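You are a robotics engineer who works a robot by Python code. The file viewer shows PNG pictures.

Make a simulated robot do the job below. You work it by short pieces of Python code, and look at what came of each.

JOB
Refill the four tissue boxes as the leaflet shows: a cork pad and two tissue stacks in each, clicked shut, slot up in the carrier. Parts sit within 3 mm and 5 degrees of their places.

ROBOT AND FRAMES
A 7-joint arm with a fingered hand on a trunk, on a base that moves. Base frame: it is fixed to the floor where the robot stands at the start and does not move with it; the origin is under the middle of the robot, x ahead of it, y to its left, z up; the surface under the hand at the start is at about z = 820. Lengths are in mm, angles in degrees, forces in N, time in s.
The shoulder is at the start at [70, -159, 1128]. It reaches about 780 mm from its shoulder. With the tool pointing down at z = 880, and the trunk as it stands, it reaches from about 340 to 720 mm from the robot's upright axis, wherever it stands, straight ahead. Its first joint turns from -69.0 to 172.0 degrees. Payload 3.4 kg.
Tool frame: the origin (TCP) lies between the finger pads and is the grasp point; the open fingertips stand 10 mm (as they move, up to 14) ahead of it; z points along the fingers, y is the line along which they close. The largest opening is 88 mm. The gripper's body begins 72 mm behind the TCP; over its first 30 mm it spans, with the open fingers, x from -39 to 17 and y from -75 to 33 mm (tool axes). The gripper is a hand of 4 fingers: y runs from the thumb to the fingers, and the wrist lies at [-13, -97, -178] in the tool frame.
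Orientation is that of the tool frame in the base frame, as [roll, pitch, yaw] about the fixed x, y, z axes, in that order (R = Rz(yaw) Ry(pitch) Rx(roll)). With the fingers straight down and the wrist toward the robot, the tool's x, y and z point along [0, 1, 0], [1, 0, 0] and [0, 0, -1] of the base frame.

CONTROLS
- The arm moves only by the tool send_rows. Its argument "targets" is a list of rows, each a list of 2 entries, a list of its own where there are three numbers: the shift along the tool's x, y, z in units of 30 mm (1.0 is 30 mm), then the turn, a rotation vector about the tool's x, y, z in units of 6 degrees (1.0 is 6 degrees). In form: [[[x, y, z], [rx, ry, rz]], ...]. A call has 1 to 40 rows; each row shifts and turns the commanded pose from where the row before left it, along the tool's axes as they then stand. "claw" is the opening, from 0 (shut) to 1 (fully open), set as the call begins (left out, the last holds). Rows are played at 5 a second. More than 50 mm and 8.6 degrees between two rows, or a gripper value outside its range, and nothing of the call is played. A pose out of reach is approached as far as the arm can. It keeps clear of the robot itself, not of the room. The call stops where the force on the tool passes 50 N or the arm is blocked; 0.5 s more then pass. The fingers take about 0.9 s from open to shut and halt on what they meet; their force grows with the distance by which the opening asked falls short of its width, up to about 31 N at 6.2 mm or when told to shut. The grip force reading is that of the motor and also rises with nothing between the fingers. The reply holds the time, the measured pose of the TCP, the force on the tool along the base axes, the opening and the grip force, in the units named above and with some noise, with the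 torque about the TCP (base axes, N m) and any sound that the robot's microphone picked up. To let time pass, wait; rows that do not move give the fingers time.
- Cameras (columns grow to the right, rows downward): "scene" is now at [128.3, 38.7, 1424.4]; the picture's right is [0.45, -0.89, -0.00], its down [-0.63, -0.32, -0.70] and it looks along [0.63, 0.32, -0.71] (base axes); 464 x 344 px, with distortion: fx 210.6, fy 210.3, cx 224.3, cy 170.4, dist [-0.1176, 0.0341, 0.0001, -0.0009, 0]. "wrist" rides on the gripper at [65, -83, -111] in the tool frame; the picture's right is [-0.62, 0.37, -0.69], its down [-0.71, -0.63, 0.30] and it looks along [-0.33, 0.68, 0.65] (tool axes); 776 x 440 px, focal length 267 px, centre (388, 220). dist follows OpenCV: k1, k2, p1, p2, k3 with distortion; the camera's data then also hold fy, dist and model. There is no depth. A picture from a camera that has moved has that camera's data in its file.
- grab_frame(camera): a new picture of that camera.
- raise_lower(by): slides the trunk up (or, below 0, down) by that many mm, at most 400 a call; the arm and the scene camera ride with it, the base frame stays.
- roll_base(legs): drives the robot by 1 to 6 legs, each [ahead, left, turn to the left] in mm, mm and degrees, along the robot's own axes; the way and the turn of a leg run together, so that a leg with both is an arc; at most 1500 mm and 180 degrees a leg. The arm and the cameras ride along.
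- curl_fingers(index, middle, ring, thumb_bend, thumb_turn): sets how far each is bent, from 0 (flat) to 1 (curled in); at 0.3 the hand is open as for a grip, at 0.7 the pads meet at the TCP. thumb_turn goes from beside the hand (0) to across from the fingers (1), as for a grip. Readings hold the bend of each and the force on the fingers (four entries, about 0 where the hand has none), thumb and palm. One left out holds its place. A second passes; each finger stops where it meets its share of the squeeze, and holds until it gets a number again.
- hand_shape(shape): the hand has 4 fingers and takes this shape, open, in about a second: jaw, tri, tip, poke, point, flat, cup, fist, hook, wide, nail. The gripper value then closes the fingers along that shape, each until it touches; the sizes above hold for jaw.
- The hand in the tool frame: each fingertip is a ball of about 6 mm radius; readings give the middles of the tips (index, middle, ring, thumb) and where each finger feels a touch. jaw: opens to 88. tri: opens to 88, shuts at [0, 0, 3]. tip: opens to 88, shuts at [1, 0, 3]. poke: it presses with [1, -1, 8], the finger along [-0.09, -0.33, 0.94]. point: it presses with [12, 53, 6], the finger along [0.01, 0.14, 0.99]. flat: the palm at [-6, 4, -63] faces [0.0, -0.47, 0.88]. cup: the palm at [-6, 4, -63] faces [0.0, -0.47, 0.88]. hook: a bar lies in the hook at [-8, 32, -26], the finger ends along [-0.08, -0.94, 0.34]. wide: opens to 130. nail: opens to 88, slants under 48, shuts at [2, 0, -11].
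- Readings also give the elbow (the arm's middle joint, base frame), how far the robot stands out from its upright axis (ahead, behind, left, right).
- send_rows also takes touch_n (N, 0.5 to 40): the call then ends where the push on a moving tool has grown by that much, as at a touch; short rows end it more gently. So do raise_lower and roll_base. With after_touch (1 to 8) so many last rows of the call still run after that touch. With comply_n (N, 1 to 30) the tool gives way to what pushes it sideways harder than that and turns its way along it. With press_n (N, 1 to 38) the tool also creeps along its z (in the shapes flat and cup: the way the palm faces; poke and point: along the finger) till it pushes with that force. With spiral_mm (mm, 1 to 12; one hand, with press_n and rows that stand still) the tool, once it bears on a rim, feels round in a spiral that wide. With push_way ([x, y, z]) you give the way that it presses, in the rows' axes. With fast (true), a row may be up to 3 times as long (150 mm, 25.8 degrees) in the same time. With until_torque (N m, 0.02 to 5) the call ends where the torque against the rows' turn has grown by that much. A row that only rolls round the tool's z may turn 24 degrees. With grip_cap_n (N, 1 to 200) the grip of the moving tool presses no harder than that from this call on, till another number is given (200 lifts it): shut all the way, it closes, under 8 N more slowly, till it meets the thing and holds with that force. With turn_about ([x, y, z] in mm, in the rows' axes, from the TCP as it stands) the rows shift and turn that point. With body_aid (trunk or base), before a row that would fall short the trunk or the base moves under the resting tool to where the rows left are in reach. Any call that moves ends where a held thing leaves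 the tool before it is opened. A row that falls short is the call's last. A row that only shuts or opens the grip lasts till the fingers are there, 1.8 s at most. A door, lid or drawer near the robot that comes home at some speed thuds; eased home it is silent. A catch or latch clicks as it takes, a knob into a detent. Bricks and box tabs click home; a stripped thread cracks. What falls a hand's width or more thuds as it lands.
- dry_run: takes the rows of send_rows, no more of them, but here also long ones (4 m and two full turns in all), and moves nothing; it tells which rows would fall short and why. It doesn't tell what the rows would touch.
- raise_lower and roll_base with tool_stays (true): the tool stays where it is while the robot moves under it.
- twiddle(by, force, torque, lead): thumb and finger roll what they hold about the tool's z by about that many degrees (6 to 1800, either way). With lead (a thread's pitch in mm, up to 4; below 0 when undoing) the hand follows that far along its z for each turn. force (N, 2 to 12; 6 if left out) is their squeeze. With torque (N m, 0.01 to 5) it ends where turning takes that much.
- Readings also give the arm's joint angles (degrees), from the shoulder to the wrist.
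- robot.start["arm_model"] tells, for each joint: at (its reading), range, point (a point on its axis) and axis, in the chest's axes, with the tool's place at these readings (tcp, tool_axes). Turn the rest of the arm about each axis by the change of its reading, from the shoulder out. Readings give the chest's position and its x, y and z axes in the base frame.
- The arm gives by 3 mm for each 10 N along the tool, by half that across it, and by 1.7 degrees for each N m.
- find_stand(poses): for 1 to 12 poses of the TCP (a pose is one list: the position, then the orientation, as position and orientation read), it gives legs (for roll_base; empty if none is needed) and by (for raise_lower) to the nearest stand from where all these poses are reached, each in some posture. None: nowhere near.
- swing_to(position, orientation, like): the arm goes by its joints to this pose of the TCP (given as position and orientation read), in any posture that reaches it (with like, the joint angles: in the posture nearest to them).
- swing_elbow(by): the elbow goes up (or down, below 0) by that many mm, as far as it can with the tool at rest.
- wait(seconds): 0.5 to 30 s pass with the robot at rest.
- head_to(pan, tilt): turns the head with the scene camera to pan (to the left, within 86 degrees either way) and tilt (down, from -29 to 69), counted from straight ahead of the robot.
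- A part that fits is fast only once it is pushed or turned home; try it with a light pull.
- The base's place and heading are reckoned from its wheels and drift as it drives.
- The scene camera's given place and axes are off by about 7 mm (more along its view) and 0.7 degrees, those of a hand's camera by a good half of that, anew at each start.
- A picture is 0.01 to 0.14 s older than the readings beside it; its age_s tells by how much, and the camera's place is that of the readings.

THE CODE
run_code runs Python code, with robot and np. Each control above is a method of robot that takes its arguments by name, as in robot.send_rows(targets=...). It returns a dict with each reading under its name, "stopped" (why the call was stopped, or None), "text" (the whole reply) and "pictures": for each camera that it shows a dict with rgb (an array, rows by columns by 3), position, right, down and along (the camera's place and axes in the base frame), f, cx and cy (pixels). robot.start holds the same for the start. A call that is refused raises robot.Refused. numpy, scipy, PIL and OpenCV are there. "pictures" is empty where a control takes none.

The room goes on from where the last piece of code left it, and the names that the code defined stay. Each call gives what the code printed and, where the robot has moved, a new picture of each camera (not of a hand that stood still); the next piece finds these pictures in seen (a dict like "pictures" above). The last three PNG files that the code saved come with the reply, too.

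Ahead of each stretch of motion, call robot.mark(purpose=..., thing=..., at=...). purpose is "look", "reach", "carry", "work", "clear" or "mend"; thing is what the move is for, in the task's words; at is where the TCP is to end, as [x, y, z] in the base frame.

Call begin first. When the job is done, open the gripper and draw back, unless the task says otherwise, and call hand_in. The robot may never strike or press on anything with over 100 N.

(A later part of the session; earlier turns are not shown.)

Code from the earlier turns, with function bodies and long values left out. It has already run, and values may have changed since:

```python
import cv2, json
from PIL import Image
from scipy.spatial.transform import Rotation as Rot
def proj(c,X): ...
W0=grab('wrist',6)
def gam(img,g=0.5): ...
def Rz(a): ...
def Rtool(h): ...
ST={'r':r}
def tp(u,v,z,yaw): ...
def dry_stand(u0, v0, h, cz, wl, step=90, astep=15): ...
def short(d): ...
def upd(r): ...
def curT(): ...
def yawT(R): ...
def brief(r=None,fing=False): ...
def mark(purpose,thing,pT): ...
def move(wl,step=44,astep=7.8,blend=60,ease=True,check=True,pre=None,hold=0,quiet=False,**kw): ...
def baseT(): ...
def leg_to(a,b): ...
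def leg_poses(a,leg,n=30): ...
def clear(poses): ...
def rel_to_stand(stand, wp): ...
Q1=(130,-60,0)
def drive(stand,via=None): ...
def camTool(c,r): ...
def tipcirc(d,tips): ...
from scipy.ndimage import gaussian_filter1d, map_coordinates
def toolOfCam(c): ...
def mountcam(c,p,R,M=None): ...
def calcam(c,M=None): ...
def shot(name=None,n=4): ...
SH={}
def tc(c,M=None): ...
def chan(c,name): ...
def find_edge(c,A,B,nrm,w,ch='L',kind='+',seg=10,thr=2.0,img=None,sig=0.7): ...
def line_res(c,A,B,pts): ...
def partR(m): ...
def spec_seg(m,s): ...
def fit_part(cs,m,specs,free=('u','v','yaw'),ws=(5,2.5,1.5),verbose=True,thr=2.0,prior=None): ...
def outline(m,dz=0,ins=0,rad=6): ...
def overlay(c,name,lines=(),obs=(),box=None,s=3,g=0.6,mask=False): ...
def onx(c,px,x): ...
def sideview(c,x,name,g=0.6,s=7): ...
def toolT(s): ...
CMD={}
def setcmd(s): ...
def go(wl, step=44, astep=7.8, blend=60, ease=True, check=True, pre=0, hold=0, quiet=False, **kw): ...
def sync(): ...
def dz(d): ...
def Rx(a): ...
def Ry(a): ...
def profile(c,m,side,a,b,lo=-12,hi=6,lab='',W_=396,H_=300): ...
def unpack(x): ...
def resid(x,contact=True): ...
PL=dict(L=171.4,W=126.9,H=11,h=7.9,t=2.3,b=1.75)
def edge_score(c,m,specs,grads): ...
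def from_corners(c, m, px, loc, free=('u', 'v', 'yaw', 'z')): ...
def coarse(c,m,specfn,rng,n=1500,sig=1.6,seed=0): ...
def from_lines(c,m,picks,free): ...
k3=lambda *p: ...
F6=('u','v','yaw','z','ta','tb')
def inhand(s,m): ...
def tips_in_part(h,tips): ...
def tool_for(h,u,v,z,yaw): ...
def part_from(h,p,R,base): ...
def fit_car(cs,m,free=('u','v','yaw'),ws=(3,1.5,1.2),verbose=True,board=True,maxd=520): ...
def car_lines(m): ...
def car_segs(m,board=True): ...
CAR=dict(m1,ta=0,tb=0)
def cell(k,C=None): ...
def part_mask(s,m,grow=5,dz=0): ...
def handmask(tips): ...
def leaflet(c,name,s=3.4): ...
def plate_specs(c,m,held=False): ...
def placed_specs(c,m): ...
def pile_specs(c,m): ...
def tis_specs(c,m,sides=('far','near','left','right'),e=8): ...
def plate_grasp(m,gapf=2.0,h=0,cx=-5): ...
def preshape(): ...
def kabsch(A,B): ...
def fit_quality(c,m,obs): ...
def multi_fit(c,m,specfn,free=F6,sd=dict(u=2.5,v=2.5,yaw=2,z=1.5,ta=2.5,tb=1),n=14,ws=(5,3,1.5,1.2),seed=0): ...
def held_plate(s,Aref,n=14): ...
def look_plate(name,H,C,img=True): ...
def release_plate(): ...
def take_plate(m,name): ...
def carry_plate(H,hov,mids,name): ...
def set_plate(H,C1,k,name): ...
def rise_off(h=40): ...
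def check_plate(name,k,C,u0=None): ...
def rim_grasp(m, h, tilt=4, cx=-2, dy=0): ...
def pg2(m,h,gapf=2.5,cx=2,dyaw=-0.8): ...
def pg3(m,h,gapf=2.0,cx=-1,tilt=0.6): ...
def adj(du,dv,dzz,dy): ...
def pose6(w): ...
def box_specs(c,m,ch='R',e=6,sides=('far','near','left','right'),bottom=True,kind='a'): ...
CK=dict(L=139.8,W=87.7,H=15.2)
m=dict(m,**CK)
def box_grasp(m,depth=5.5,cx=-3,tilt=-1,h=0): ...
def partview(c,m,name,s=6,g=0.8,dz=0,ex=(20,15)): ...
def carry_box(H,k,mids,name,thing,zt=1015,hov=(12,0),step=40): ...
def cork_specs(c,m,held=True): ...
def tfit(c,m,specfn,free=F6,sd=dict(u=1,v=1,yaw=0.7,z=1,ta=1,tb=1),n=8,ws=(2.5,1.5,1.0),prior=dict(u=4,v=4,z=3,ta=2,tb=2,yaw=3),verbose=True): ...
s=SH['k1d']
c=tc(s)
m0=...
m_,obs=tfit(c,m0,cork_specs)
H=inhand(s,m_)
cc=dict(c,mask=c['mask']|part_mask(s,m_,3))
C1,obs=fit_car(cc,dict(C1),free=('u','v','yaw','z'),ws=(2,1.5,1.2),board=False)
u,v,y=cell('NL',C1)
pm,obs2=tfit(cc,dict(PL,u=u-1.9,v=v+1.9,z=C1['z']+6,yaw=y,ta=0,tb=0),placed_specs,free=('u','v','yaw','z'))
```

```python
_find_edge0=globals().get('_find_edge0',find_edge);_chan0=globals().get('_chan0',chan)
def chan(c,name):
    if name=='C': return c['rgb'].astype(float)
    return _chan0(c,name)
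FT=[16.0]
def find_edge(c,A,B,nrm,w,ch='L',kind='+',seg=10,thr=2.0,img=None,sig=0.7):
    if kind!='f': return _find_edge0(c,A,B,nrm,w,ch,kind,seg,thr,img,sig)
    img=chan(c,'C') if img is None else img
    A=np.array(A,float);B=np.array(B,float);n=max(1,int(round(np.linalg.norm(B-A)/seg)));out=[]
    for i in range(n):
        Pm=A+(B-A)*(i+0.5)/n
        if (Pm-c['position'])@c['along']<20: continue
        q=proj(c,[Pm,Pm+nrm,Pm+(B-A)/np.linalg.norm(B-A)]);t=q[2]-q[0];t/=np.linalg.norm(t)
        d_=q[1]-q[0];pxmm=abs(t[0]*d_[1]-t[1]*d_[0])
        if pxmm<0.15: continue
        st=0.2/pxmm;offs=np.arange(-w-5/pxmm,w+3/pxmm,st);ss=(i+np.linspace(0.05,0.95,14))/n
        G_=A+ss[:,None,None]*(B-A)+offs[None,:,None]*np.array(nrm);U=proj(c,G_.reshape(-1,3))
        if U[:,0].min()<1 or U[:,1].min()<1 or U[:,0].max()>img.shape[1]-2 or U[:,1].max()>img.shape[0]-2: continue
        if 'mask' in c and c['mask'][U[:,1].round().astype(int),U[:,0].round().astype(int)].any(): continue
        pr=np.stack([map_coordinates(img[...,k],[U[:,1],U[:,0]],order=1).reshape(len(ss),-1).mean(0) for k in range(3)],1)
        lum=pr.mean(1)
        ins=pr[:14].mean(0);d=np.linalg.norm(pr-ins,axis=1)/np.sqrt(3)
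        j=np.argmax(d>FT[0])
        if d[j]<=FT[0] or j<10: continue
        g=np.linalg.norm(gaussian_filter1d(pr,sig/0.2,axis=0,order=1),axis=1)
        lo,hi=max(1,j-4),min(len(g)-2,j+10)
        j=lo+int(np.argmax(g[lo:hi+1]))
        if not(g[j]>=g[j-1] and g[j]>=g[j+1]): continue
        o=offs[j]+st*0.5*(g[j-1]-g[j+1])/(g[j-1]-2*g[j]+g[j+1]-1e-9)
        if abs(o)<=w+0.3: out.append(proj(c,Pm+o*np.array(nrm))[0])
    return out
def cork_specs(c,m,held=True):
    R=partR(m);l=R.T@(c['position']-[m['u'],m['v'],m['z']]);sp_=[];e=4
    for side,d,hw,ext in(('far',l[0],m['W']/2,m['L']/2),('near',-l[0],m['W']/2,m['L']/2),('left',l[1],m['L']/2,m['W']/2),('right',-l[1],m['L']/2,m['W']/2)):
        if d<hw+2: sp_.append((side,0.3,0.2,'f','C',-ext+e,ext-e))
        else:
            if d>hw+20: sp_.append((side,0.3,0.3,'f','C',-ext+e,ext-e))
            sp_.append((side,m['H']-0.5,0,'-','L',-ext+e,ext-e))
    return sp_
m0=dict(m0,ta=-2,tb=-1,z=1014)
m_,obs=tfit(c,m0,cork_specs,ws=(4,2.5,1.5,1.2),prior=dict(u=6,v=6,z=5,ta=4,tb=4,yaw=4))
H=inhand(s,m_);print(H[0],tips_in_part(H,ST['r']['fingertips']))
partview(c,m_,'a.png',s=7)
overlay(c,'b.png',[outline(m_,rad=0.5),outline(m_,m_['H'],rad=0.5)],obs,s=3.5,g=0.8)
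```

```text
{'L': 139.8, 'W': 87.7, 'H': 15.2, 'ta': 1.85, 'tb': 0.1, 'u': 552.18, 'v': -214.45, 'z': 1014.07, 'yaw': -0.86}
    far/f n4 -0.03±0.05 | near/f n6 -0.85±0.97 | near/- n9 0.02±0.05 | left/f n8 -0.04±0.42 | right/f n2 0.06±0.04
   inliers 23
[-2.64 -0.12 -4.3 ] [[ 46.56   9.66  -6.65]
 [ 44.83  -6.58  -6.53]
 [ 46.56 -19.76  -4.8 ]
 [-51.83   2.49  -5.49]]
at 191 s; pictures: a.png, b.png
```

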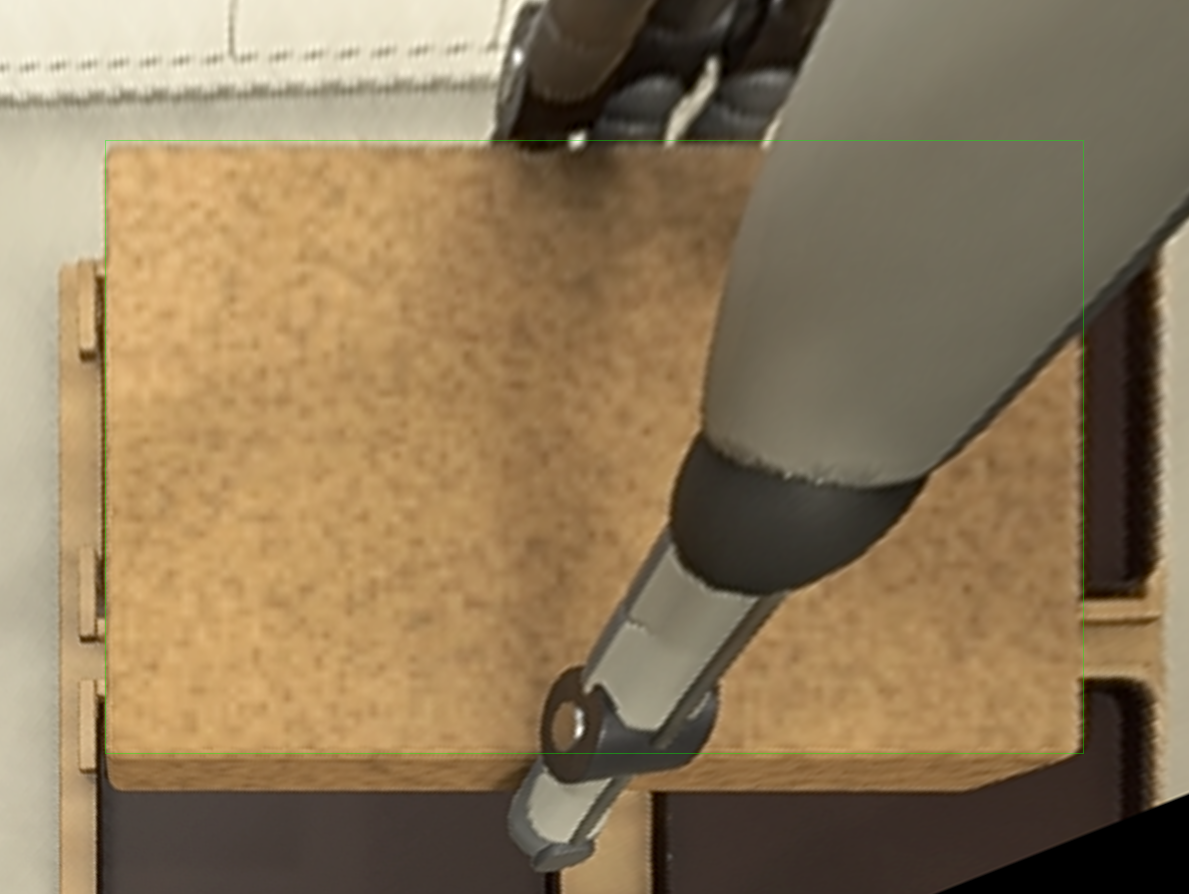

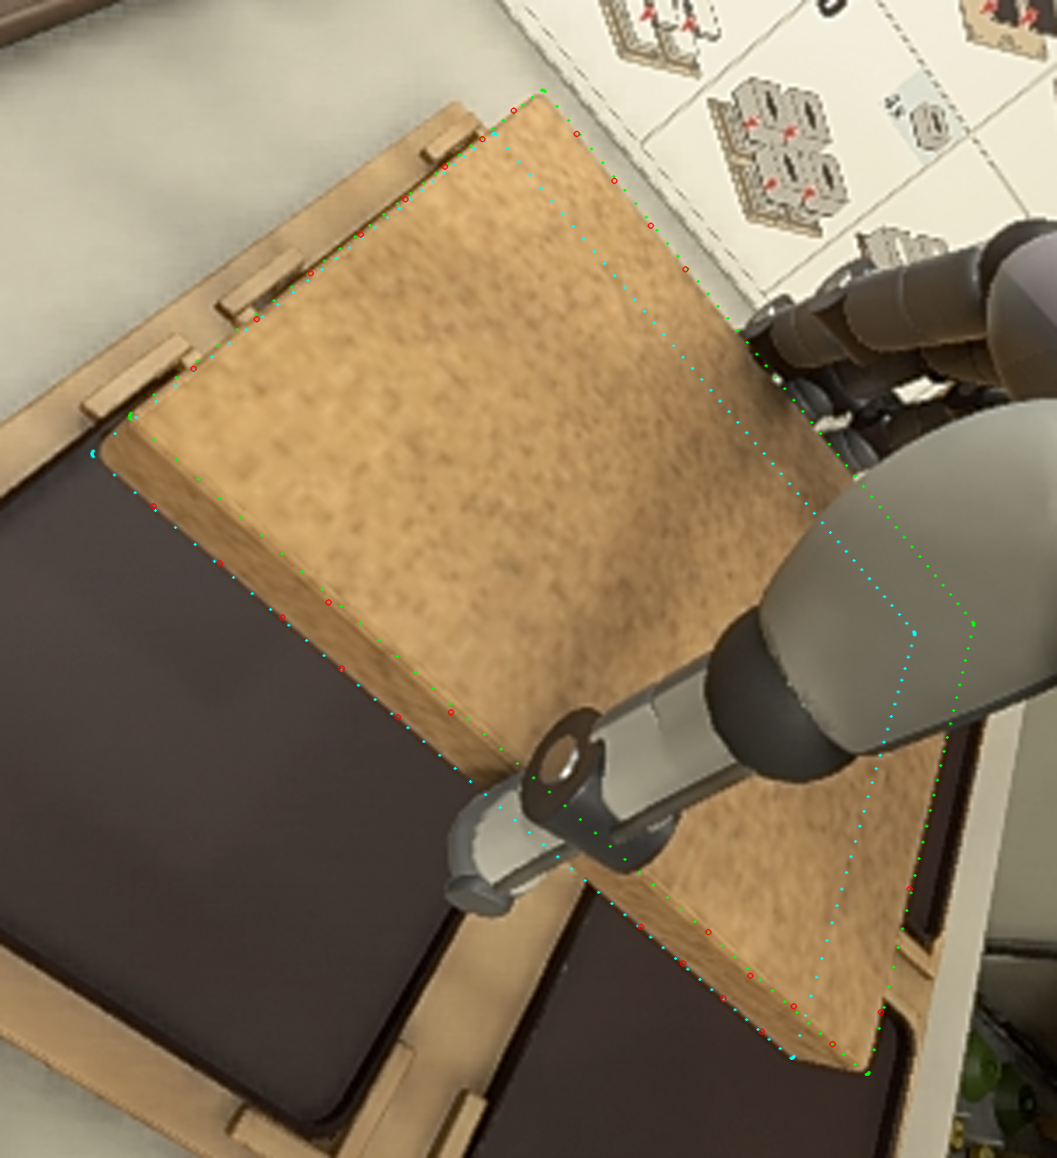

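```python
w=tool_for(H,pm['u'],pm['v'],862,pm['yaw']);mark('carry','cork pad',w[0]-[0,0,12])
r=go([tool_for(H,pm['u'],pm['v'],905,pm['yaw']),w],step=32,blend=40,hold=1)
def look_box(name,H,pm,base,specfn,Cq=None):
    s=shot(name) if isinstance(name,str) else name
    setcmd(s);c=tc(s);m0=part_from(H,*toolT(s),base)
    m_,obs=tfit(c,m0,specfn,n=4,ws=(2.5,1.5,1.2),prior=dict(u=3,v=3,z=2,ta=1.5,tb=1.5,yaw=2))
    cc=dict(c,mask=c['mask']|part_mask(s,m_,3))
    p2,obs2=tfit(cc,pm,placed_specs,free=('u','v','yaw','z'),n=8,sd=dict(u=1.5,v=1.5,yaw=0.4,z=0.7))
    ls=[outline(m_,rad=1),outline(p2,rad=10)];o3=[];C2=None
    if Cq is not None:
        c3=dict(c,mask=c['mask']|part_mask(s,m_,3)|part_mask(s,p2,1))
        C2,o3=fit_car(c3,dict(Cq,u=Cq['u']+p2['u']-pm['u'],v=Cq['v']+p2['v']-pm['v'],z=p2['z']-5.8),free=('u','v'),ws=(2,1.2,1.0),board=False);ls+=car_lines(C2)
    overlay(c,'a.png',ls,[(c,a,b) for _,a,b in obs+obs2+o3],box=(40,20,540,440),s=3,g=0.7)
    return inhand(s,m_),m_,p2,C2
H,m_,pm,C2=look_box('k1e',H,dict(pm,z=842.7),CK,cork_specs,dict(C1,yaw=-0.55));print(H[0],cell('NL',C2))
```

```text
t 192.2 TCP [ 543.15 -212.91  953.1 ] yaw 0.0 tilt [-0.2  1. ] F [-0.3, -0.6, -0.3] T [-0.03, 0.01, 0.03] gap 60.0 grip 0.0 stop stopped in row 5: the held thing left the tool; the commanded pose is now the measured one
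  bend [0.42, 0.5, 0.38, 0.4, 0.99] ff [0.1, 0.0, 0.0, 0.1, 0.0, 0.0] tips [[5.0, 36.6, 4.1], [-8.7, 27.8, 3.8], [-23.4, 39.9, 0.1], [-0.3, -37.8, 3.4]]
   ["joints allow a turn about the tool's z of: [340.0, -40.0]", 'heard: thud', 'stopped in row 5: the held thing left the tool; the commanded pose is now the measured one']
{'L': 139.8, 'W': 87.7, 'H': 15.2, 'ta': 0.81, 'tb': 0.31, 'u': 542.33, 'v': -212.64, 'z': 958.93, 'yaw': -0.77}
    near/- n1 -0.00±0.00
   inliers 1
{'L': 171.4, 'W': 126.9, 'H': 11, 'h': 7.9, 't': 2.3, 'b': 1.75, 'Hv': 9.2, 'u': 534.43, 'v': -211.08, 'z': 843.47, 'yaw': -0.78, 'ta': 0, 'tb': 0}
    near/- n15 -0.13±0.04 | left/- n2 -0.07±0.26 | right/- n4 0.12±0.02 | right/+ n4 -0.11±0.10 | right/+ n4 0.00±0.07 | near/+ n10 0.20±0.04
   inliers 39
{'u': 615.64, 'v': -320.03} n 18 mad 0.20
    {'ui': (1, 0.19), 'uo': (2, -0.02), 'vi': (7, -0.16), 'vo': (8, -0.09)}
[-2.63 -0.49 -4.24] (np.float64(536.3327567590512), np.float64(-213.99116591938142), -0.55)
at 194 s; pictures: scene, wrist, a.png
```

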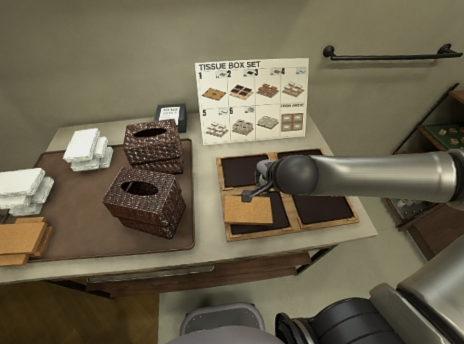

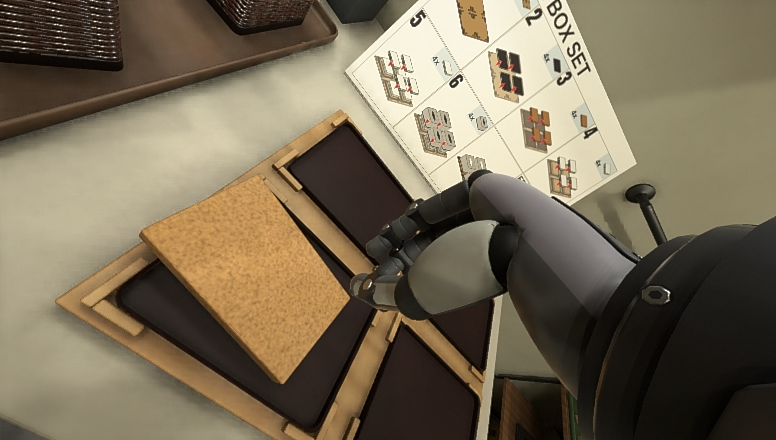

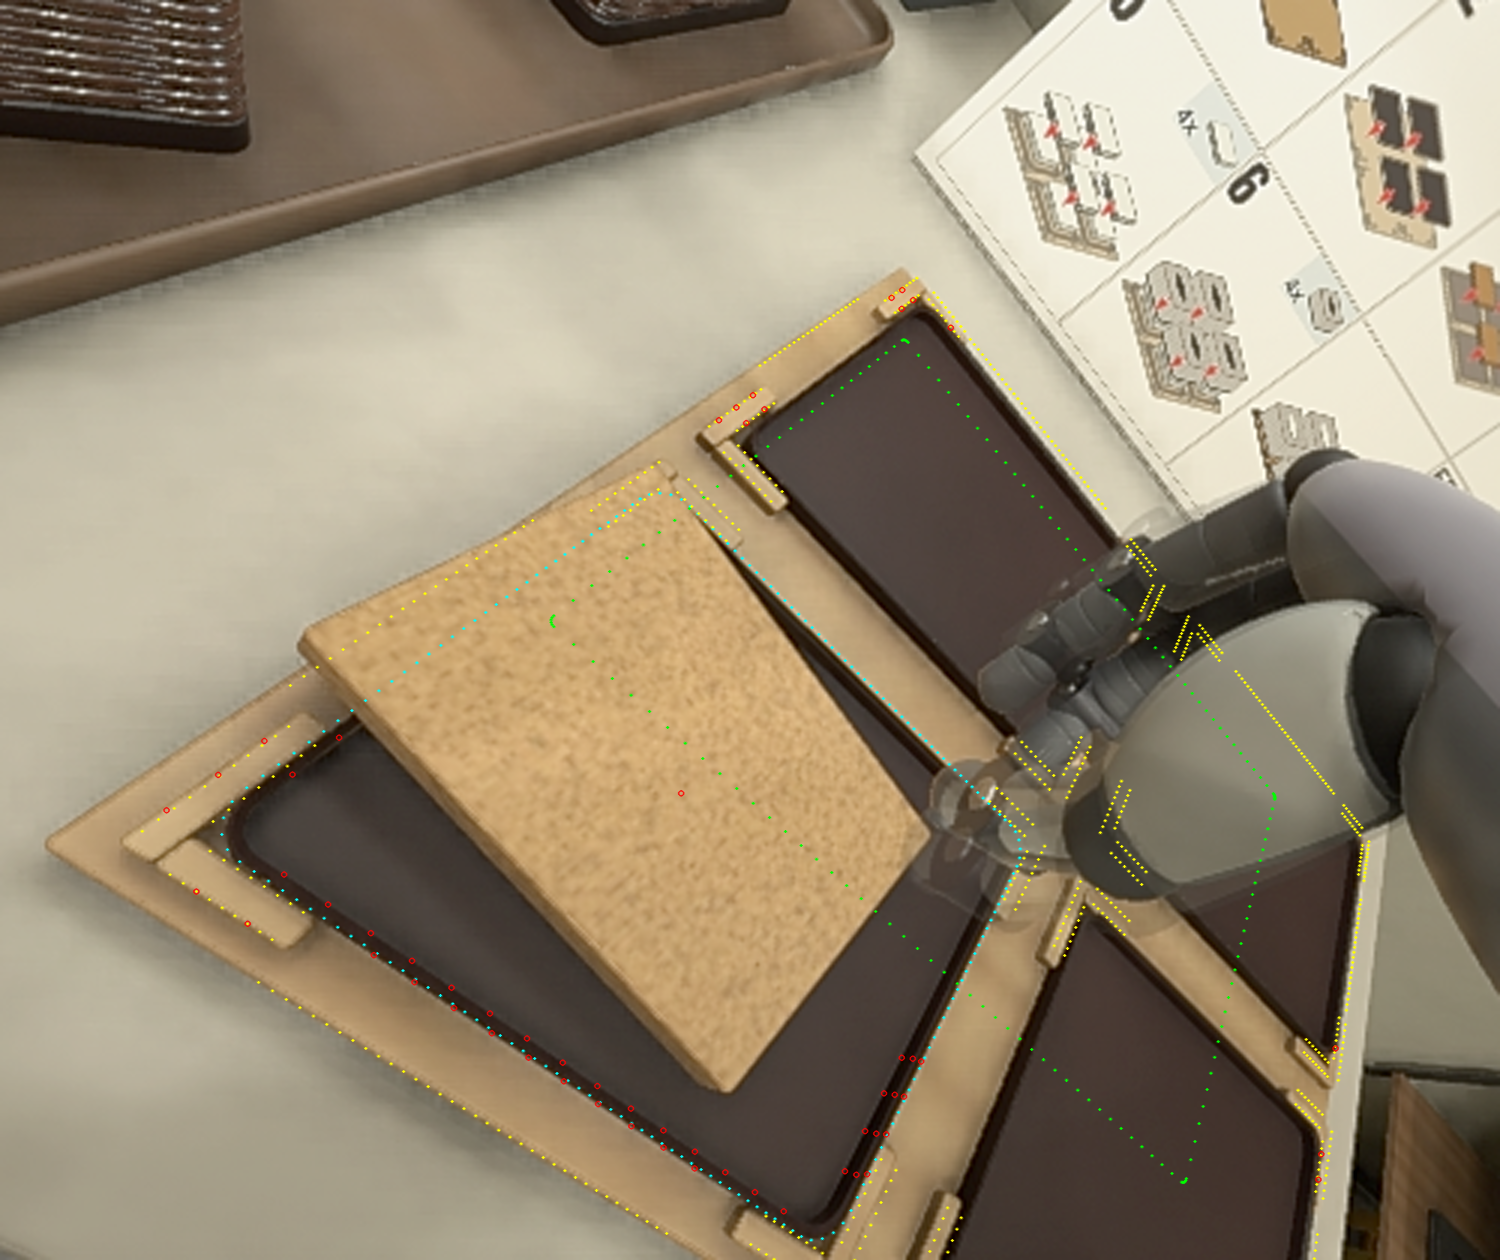

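```python
d=mountcam(W0,np.zeros(3),np.eye(3))
ims=[]
for nm,x in(('k1c',5),('k1b',5),('p4s',6),('p4k',3)):
    sideview(SH[nm],x,'t.png',g=0.5,s=5);ims.append(np.array(Image.open('t.png')))
Image.fromarray(np.vstack([np.hstack(ims[:2]),np.hstack(ims[2:])])).save('a.png')
print([SH[n]['r']['fingertips'] for n in('k1c','k1b','p4s','p4k')])
```

```text
[[[6.2, 46.6, 2.4], [-8.9, 45.8, 3.0], [-23.2, 46.1, 0.4], [-0.5, -53.0, -0.2]], [[5.6, 55.5, -0.6], [-9.3, 57.4, -1.5], [-23.3, 58.4, -4.1], [-0.8, -57.2, -3.5]], [[6.0, 63.0, -4.3], [-9.0, 85.8, -11.2], [-23.8, 62.7, -4.9], [0.8, -40.8, 2.7]], [[5.5, 17.4, 3.2], [-9.7, 17.4, 2.3], [-23.7, 17.9, 0.4], [0.1, -17.0, 3.5]]]
at 194 s; pictures: t.png, a.png
```

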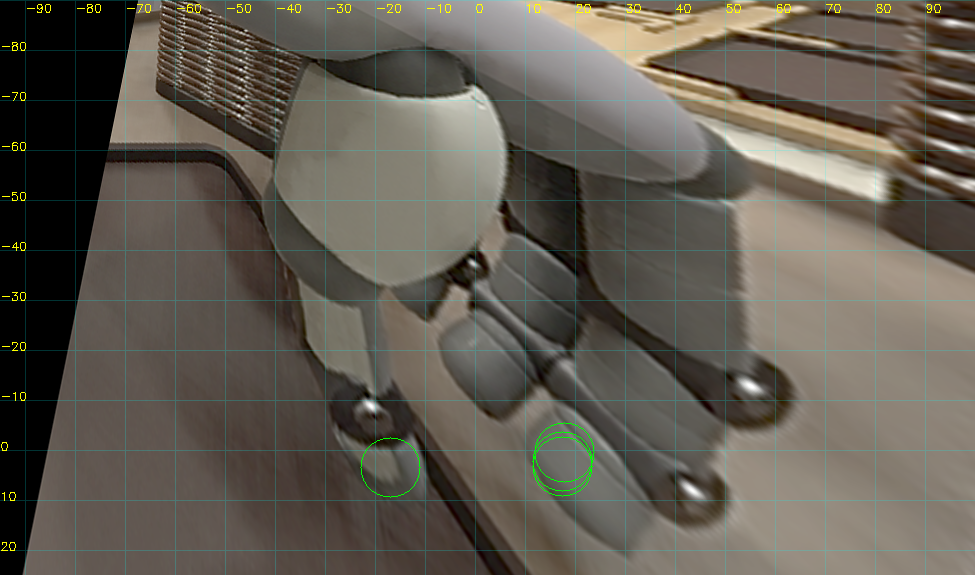

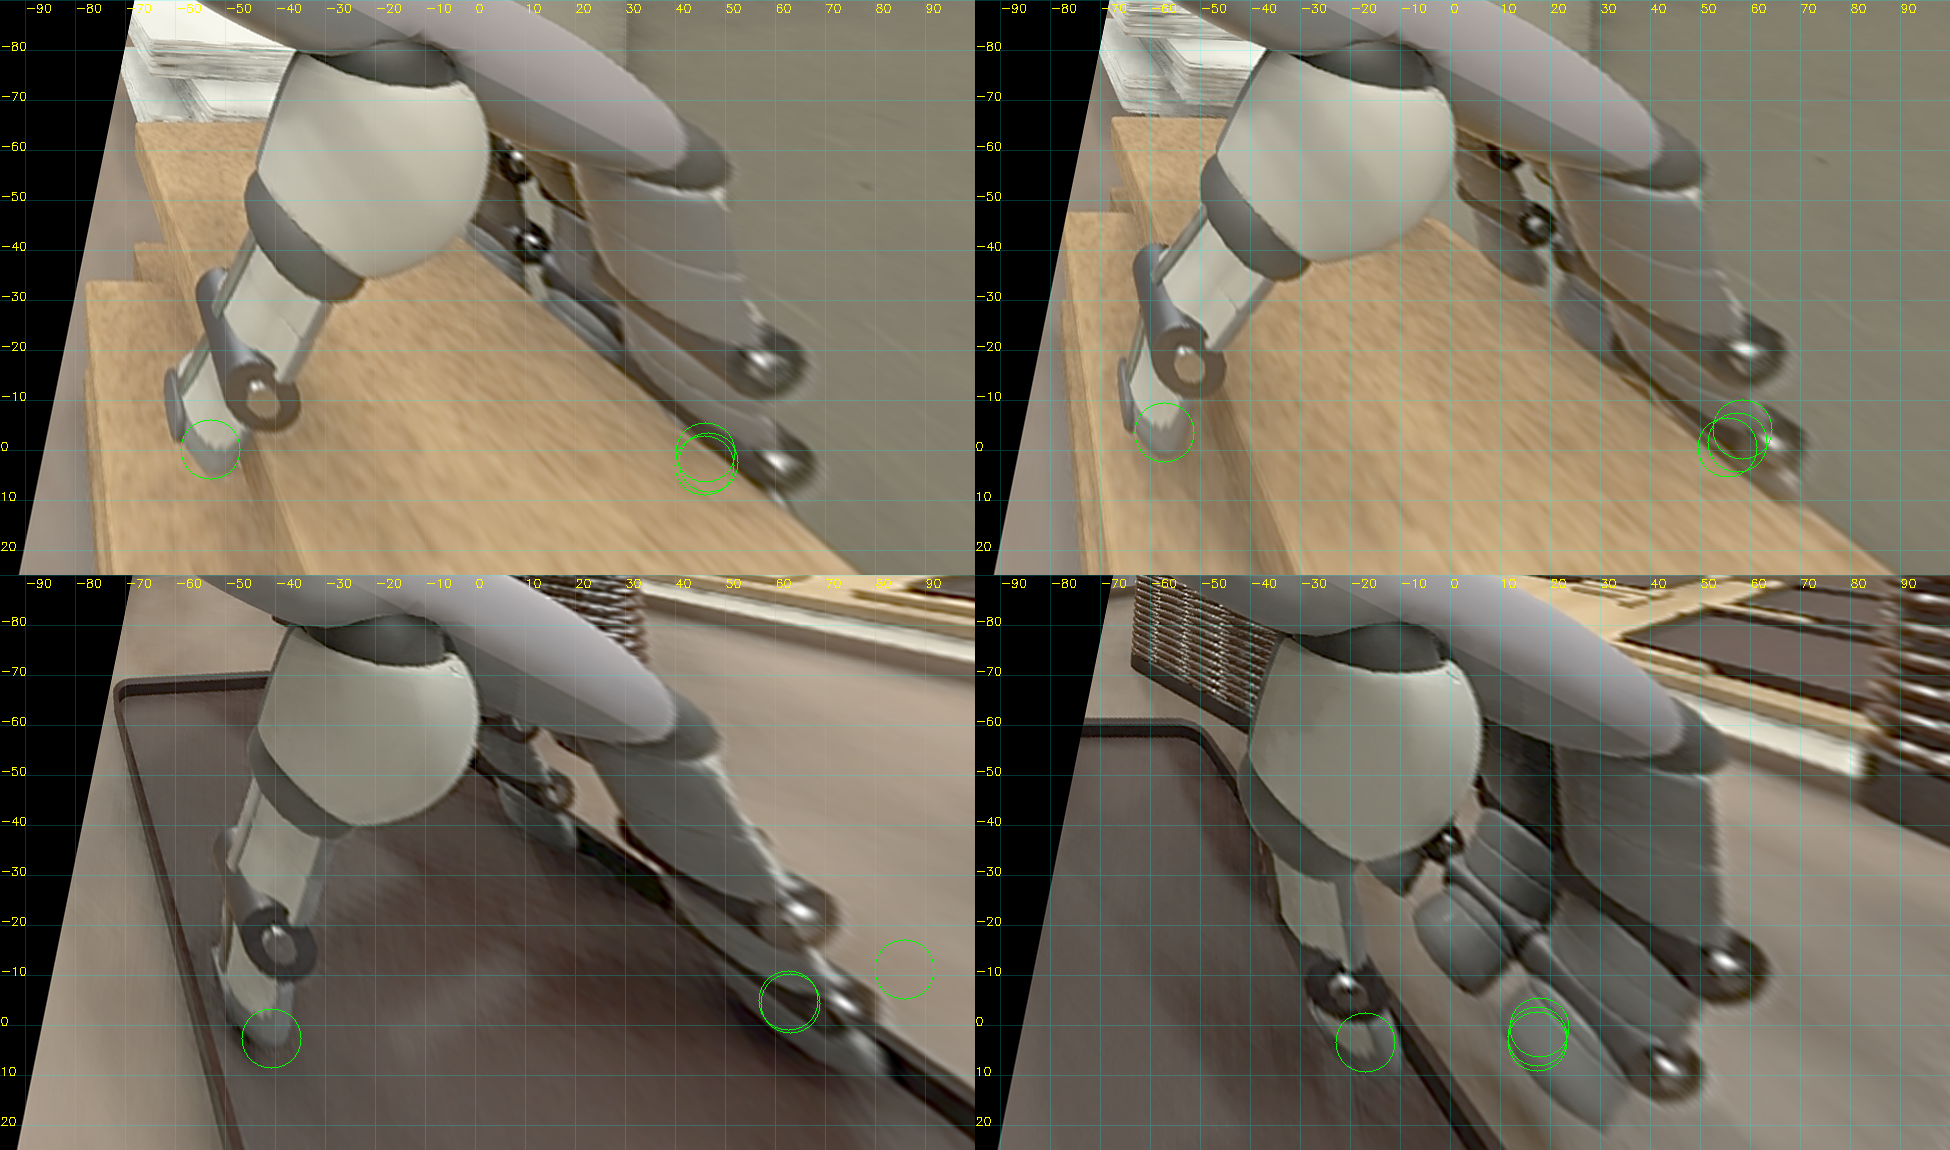

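```python
s=shot('k1f');c=tc(s);setcmd(s);brief(ST['r'],True)
s['mask']=handmask(np.array([[5,6,3],[-9,6,3],[-23,6,0],[0,-7,3]]))|handmask(np.array([[5,30,3],[-9,28,3],[-23,30,0],[0,-30,3]]));c=tc(s)
m0=from_corners(c,dict(CK,u=545,v=-185,z=855,yaw=-8),np.array([[141,232],[261,174],[350,298],[284,382]]),[(-43.8,69.9,0),(43.8,69.9,0),(43.8,-69.9,0),(-43.8,-69.9,0)],free=F6);print(m0)
m,obs=tfit(c,m0,cork_specs,ws=(3,2,1.2),prior=dict(u=6,v=6,z=5,ta=4,tb=4,yaw=4))
cc=dict(c,mask=c['mask']|part_mask(s,m,3))
pm,obs2=tfit(cc,pm,placed_specs,free=('u','v','yaw','z'))
c3=dict(c,mask=c['mask']|part_mask(s,m,3)|part_mask(s,pm,1))
C2,o3=fit_car(c3,C2,free=('u','v','yaw','z'),ws=(2,1.2,1.0),board=False);print(cell('NL',C2))
overlay(c,'a.png',[outline(m,rad=1),outline(pm,rad=10)]+car_lines(C2),[(c,a,b) for _,a,b in obs+obs2+o3],box=(40,90,540,440),s=3,g=0.7)
print(outline(m,m['H'],rad=0.1)[::1][[0,40,80,120]])
```

```text
t 192.2 TCP [ 543.15 -212.91  953.1 ] yaw 0.0 tilt [-0.2  1. ] F [-0.3, -0.6, -0.3] T [-0.03, 0.01, 0.03] gap 60.0 grip 0.0 stop stopped in row 5: the held thing left the tool; the commanded pose is now the measured one
  bend [0.42, 0.5, 0.38, 0.4, 0.99] ff [0.1, 0.0, 0.0, 0.1, 0.0, 0.0] tips [[5.0, 36.6, 4.1], [-8.7, 27.8, 3.8], [-23.4, 39.9, 0.1], [-0.3, -37.8, 3.4]]
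   ["joints allow a turn about the tool's z of: [340.0, -40.0]", 'heard: thud', 'stopped in row 5: the held thing left the tool; the commanded pose is now the measured one']
{'L': 139.8, 'W': 87.7, 'H': 15.2, 'ta': 5.868243711406148, 'tb': -0.8852358381532516, 'u': 539.5301303435155, 'v': -185.8263806273119, 'z': 851.7191215623257, 'yaw': -8.165175730179126}
{'L': 139.8, 'W': 87.7, 'H': 15.2, 'ta': 2.6, 'tb': -0.04, 'u': 538.89, 'v': -183.81, 'z': 852.94, 'yaw': -9.18}
    far/f n11 -0.06±0.30 | near/f n13 -0.07±0.13 | near/- n12 0.05±0.03 | left/f n8 0.40±0.60 | right/f n5 0.00±0.16
   inliers 44
{'L': 171.4, 'W': 126.9, 'H': 11, 'h': 7.9, 't': 2.3, 'b': 1.75, 'Hv': 9.2, 'u': 534.51, 'v': -211.89, 'z': 842.11, 'yaw': -0.78, 'ta': 0, 'tb': 0}
    far/+ n2 -0.12±0.07 | near/- n15 -0.11±0.04 | left/- n1 -1.32±0.00 | right/- n7 0.13±0.03 | right/+ n8 -0.13±0.11 | right/+ n9 -0.01±0.10 | near/+ n10 0.19±0.05
   inliers 51
{'u': 615.09, 'v': -319.87, 'yaw': -0.74, 'z': 836.59} n 26 mad 0.13
    {'ui': (8, -0.15), 'uo': (4, 0.28), 'vi': (6, -0.17), 'vo': (8, -0.09)}
(np.float64(536.1355193330269), np.float64(-213.5757478820176), -0.7364164158876021)
[[ 593.42 -121.29  840.95]
 [ 506.36 -110.29  840.76]
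 [ 487.01 -230.    835.25]
 [ 571.09 -259.04  834.61]]
at 194 s; pictures: a.png
```

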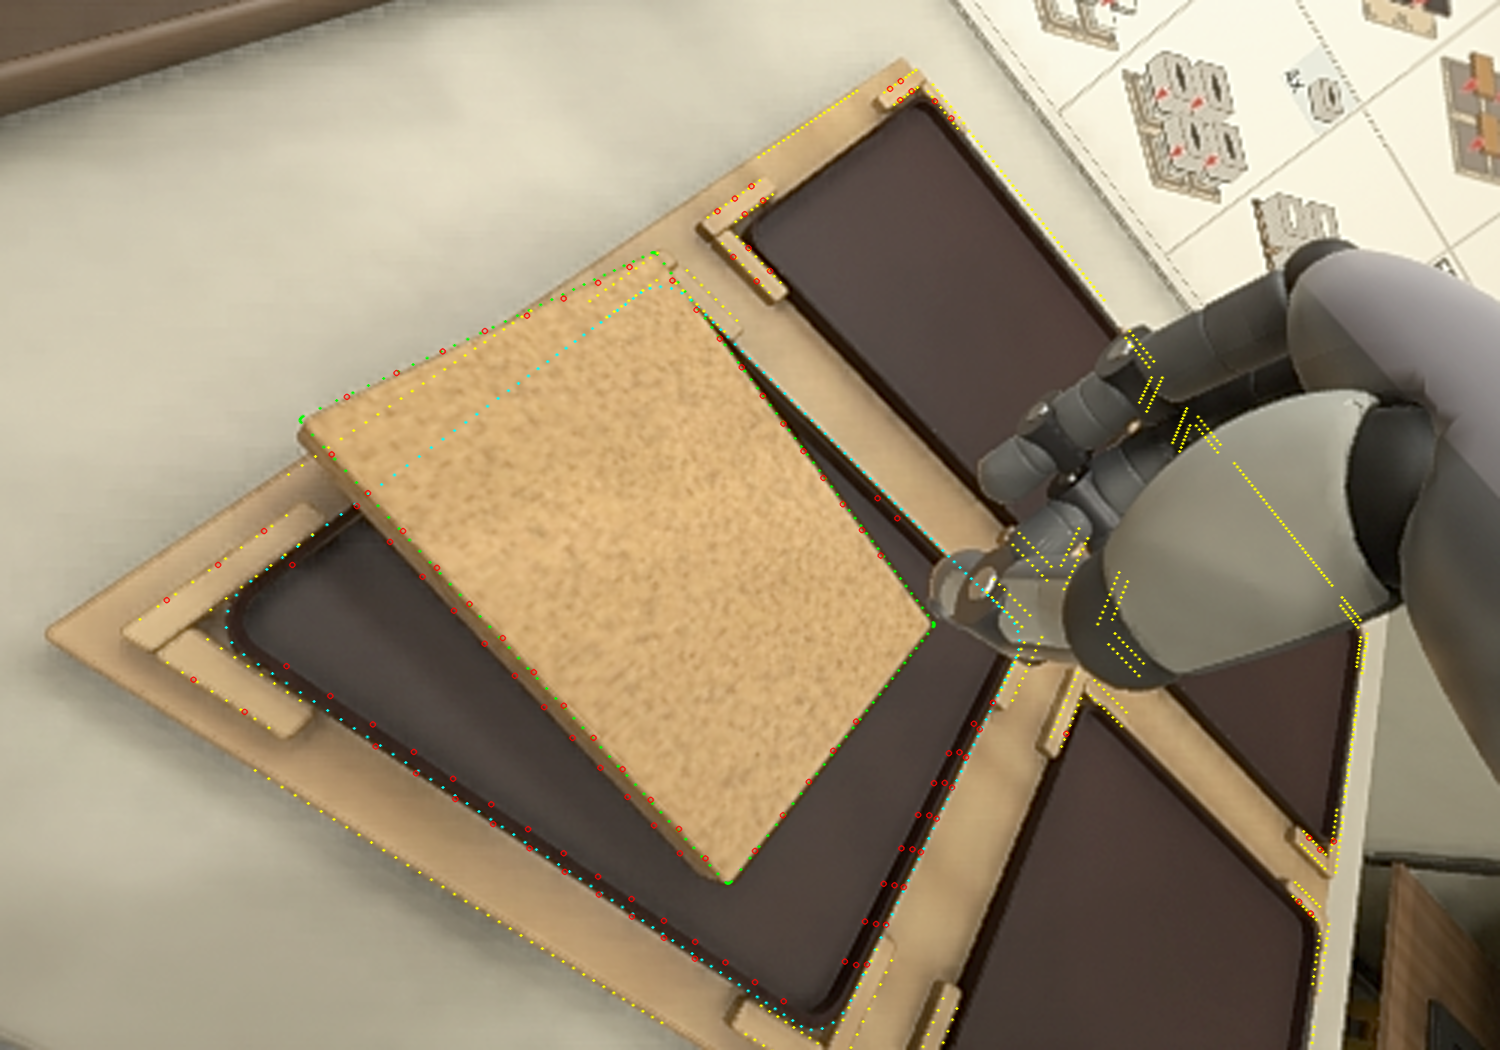

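```python
def box_grasp(m,depth=5.5,cx=-3,tilt=-1,h=0,cy=3.5):
    Rp=partR(m);R0=Rp@Rtool(0);ctr=np.array([m['u'],m['v'],m['z']])
    return (ctr-R0@np.array([cx,cy,-depth])+[0,0,h],R0@Rx(tilt))
m=dict(m,ta=3.4,tb=0,z=853.6)
m,obs=fit_part(c,m,cork_specs(c,m),free=('u','v','yaw'),ws=(2,1.2))
w=box_grasp(m,depth=5.5);mark('mend','cork pad',w[0])
r=go([box_grasp(m,h=35),w],step=20,blend=25,hold=1,claw=0.82)
s=shot('k1g');c=tc(s);setcmd(s);print(CMD['p'],w[0])
mm,obs=tfit(c,m,cork_specs,n=4)
print(tips_in_part(inhand(s,mm),r['fingertips']))
overlay(c,'a.png',[outline(mm,rad=0.5),outline(mm,mm['H'],rad=0.5)],obs,s=3,g=0.8)
```

```text
{'L': 139.8, 'W': 87.7, 'H': 15.2, 'ta': 3.4, 'tb': 0, 'u': 538.71, 'v': -183.96, 'z': 853.6, 'yaw': -9.01}
    far/f n11 -0.23±0.36 | near/f n13 -0.02±0.12 | near/- n12 0.09±0.05 | left/f n8 0.58±0.67 | right/f n5 -0.05±0.11
t 196.2 TCP [ 537.15 -183.09  848.7 ] yaw -9.0 tilt [1.76 2.86] F [0.9, 0.7, -0.6] T [0.04, -0.03, 0.02] gap 107.2 grip 0.0 stop None
  bend [0.24, 0.24, 0.23, 0.0, 1.0] ff [0.0, 0.0, 0.0, 0.0, 0.0, 0.0] tips [[4.7, 59.1, -2.9], [-10.5, 58.7, -1.6], [-22.7, 60.1, -4.9], [-0.4, -59.1, -4.7]]
   ["joints allow a turn about the tool's z of: [290.0, -250.0]"]
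[ 536.18 -180.87  849.77] [ 535.77 -180.13  848.29]
{'L': 139.8, 'W': 87.7, 'H': 15.2, 'ta': 3.44, 'tb': 0.3, 'u': 539.47, 'v': -185.51, 'z': 854.8, 'yaw': -9.01}
    far/f n2 -0.05±0.05 | near/f n8 -0.09±0.66 | near/- n9 0.03±0.22 | left/f n8 -0.04±0.24 | right/f n2 0.04±0.03
   inliers 25
[[ 55.04   8.77  -0.99]
 [ 54.74  -6.43  -2.23]
 [ 56.12 -18.61   1.15]
 [-63.14   3.09  -2.  ]]
at 196 s; pictures: scene, wrist, a.png
```

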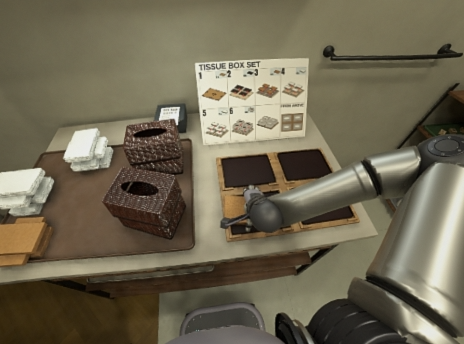

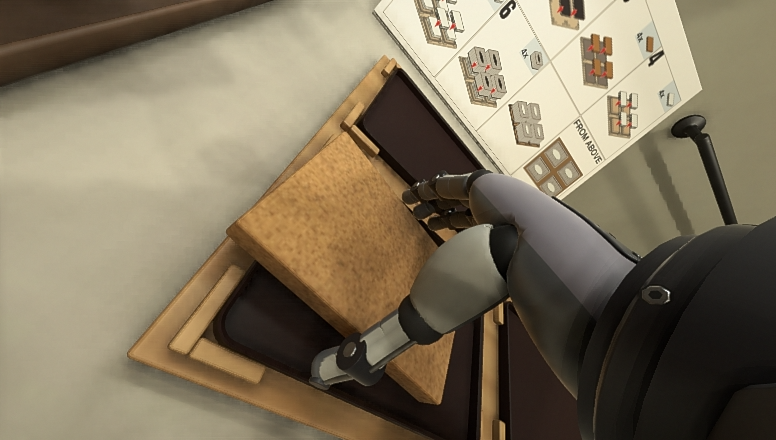

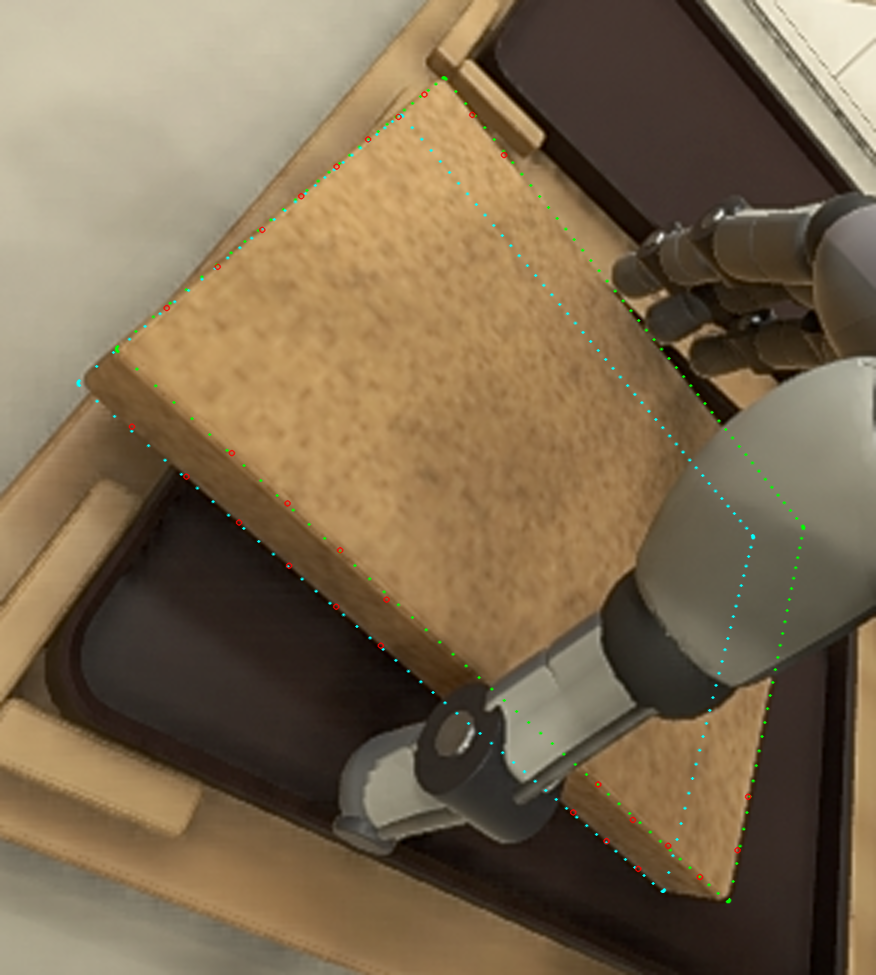

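```python
r=go([],hold=3,claw=0.0,grip_cap_n=8)
s=shot('k1h');c=tc(s);setcmd(s)
mm,obs=tfit(c,mm,cork_specs,n=6,sd=dict(u=2,v=1,yaw=1,z=1,ta=0.5,tb=0.5));H=inhand(s,mm)
print(H[0],tips_in_part(H,r['fingertips']))
overlay(c,'b.png',[outline(mm,rad=0.5),outline(mm,mm['H'],rad=0.5)],obs,s=3,g=0.8)
```

```text
t 198.1 TCP [ 537.41 -182.54  849.9 ] yaw -9.0 tilt [1.76 2.86] F [-0.5, -0.4, 0.7] T [-0.03, 0.03, 0.02] gap 87.2 grip 7.9 stop None
  bend [0.32, 0.35, 0.35, 0.38, 0.97] ff [3.3, 3.4, 2.6, 0.0, 10.4, 0.1] tips [[4.9, 47.3, 3.6], [-8.9, 44.7, 2.4], [-24.0, 45.2, -0.1], [1.5, -51.4, 0.3]]
   ['mean force: [-0.26, 0.0, 0.37]', 'touch: [[6.4, 40.9, -6.3], [-8.4, 40.7, 3.4], [-23.7, 41.1, 0.2], [0.2, -46.9, -7.9]]', "joints allow a turn about the tool's z of: [290.0, -250.0]"]
{'L': 139.8, 'W': 87.7, 'H': 15.2, 'ta': 4.17, 'tb': -0.22, 'u': 533.32, 'v': -185.53, 'z': 855.21, 'yaw': -8.6}
    far/f n2 -0.27±0.41 | near/f n8 -0.09±0.66 | near/- n9 0.02±0.10 | left/f n8 -0.05±0.58 | right/f n3 -0.00±0.07
   inliers 25
[-4.76 -1.77 -5.23] [[ 49.22   9.43  -8.23]
 [ 46.57  -4.35  -6.84]
 [ 47.01 -19.4   -4.07]
 [-49.53   6.25  -6.41]]
at 198 s; pictures: scene, wrist, b.png
```

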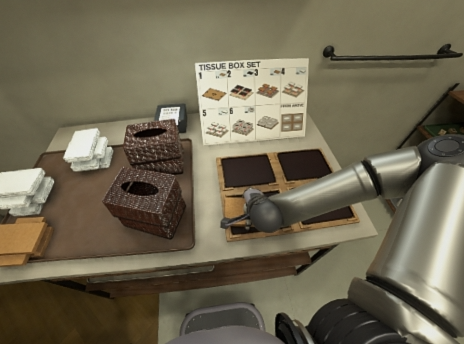

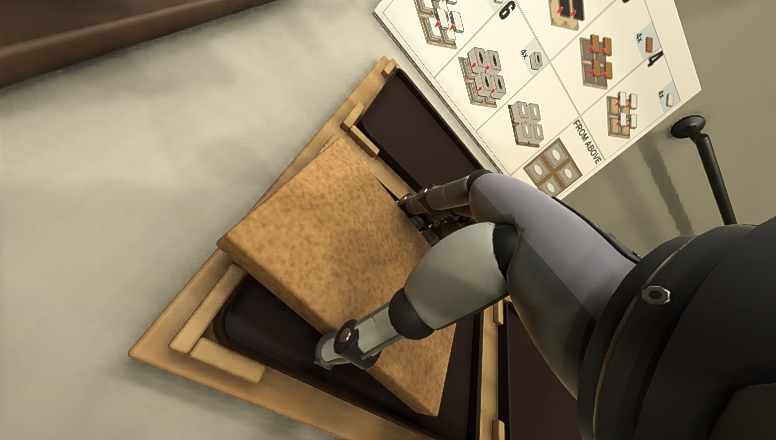

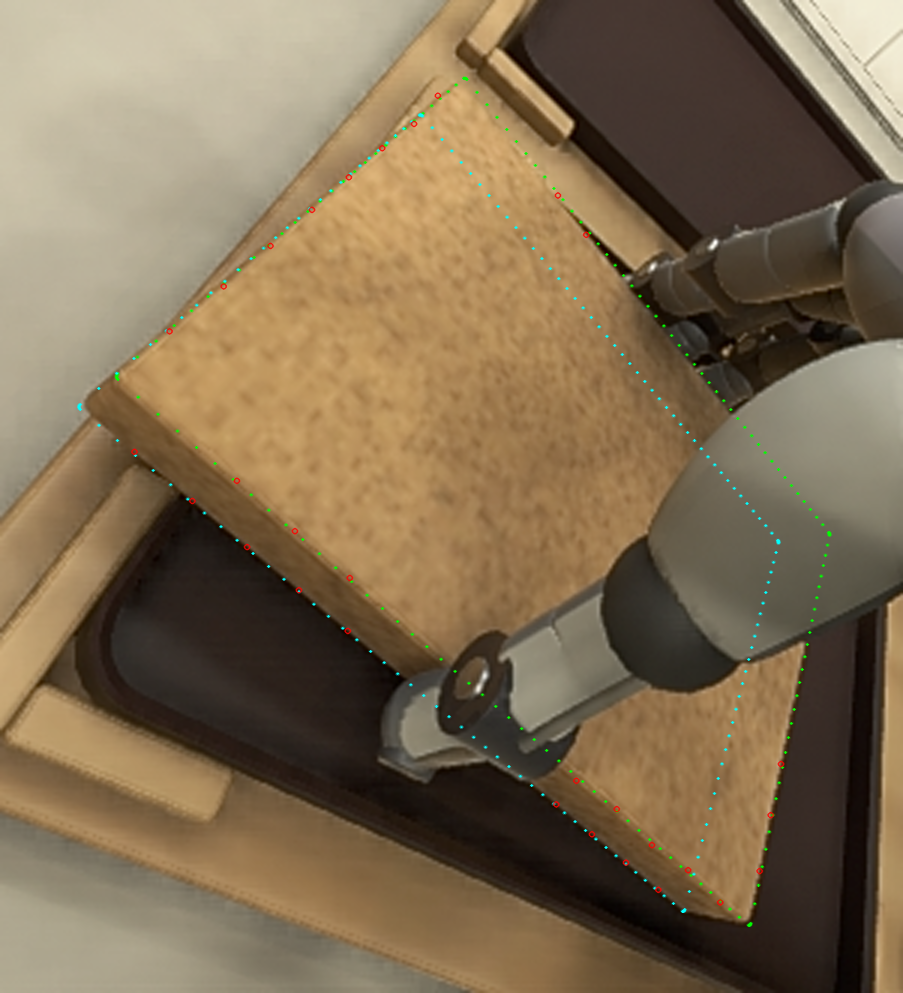

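```python
w=tool_for(H,pm['u'],pm['v'],854,pm['yaw']);mark('carry','cork pad',w[0]-[0,0,5])
r=go([dz(9),tool_for(H,pm['u'],pm['v'],862,pm['yaw']),w],step=12,blend=6,hold=1)
H,m_,pm,C2=look_box('k1i',H,pm,CK,cork_specs,C2);print(H[0],Rot.from_matrix(H[1]@Rtool(0)).as_rotvec(degrees=True),cell('NL',C2))
for i in range(2):
    r=upd(robot.wait(seconds=4));print(r['time'],r['finger forces'],r['fingertips'],r['bend'])
    s=shot();c=tc(s);m2_,obs=tfit(c,part_from(H,*toolT(s),CK),cork_specs,n=1,verbose=False);H2=inhand(s,m2_);print(H2[0],Rot.from_matrix(H2[1]@Rtool(0)).as_rotvec(degrees=True))
    print('img diff',np.abs(s['rgb'].astype(float)-SH['k1i']['rgb'])[130:410,215:450].mean())
```

```text
t 199.8 TCP [ 536.9  -207.42  847.2 ] yaw -1.3 tilt [ 0.98 -0.72] F [-0.9, -0.6, -1.2] T [-0.02, 0.03, 0.03] gap 85.8 grip 8.1 stop None
  bend [0.34, 0.35, 0.35, 0.38, 0.97] ff [3.1, 3.9, 2.7, 0.0, 9.5, 0.1] tips [[4.9, 47.3, 3.6], [-8.9, 44.7, 2.4], [-23.9, 44.7, -0.1], [1.5, -51.4, 0.3]]
   ['touch: [[6.0, 41.3, -6.2], [-8.6, 41.3, 3.1], [-22.6, 40.7, -0.6], [1.7, -47.4, -7.8]]', "joints allow a turn about the tool's z of: [300.0, -240.0]"]
{'L': 139.8, 'W': 87.7, 'H': 15.2, 'ta': 0.94, 'tb': -0.33, 'u': 535.66, 'v': -211.85, 'z': 852.76, 'yaw': -1.41}
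    far/f n4 -0.03±0.01 | near/f n7 -0.10±0.46 | near/- n9 0.04±0.03 | left/f n8 -0.04±0.09 | right/f n3 0.05±0.08
   inliers 30
{'L': 171.4, 'W': 126.9, 'H': 11, 'h': 7.9, 't': 2.3, 'b': 1.75, 'Hv': 9.2, 'u': 535.33, 'v': -212.31, 'z': 842.59, 'yaw': -0.77, 'ta': 0, 'tb': 0}
    near/- n6 0.08±0.04 | left/- n10 -0.12±0.18 | left/+ n6 1.57±0.17 | near/+ n9 -0.05±0.03
   inliers 25
{'u': 616.07, 'v': -321.05} n 19 mad 0.19
    {'uo': (4, -0.34), 'vi': (4, -0.06), 'vo': (11, -0.02)}
[-4.14 -1.27 -4.87] [0.42 1.53 0.14] (np.float64(537.1126697320695), np.float64(-214.7618036269975), -0.7364164158876021)
203.8 [2.9, 3.7, 2.5, 0.0, 9.0, 0.1] [[4.6, 46.1, 3.0], [-8.9, 44.7, 2.4], [-23.9, 44.7, -0.1], [1.5, -51.4, 0.3]] [0.34, 0.35, 0.35, 0.37, 0.96]
[-4.13 -1.54 -4.75] [0.25 1.57 0.15]
img diff 2.0539614994934143
207.8 [3.7, 4.0, 2.5, 0.0, 10.2, 0.0] [[5.3, 48.7, 2.6], [-8.9, 44.7, 2.4], [-23.9, 44.7, -0.1], [1.5, -51.4, 0.3]] [0.32, 0.35, 0.35, 0.38, 0.96]
[-4.07 -1.34 -4.59] [ 0.85 -0.03  0.05]
img diff 4.269508611955421
at 208 s; pictures: scene, wrist, a.png
```

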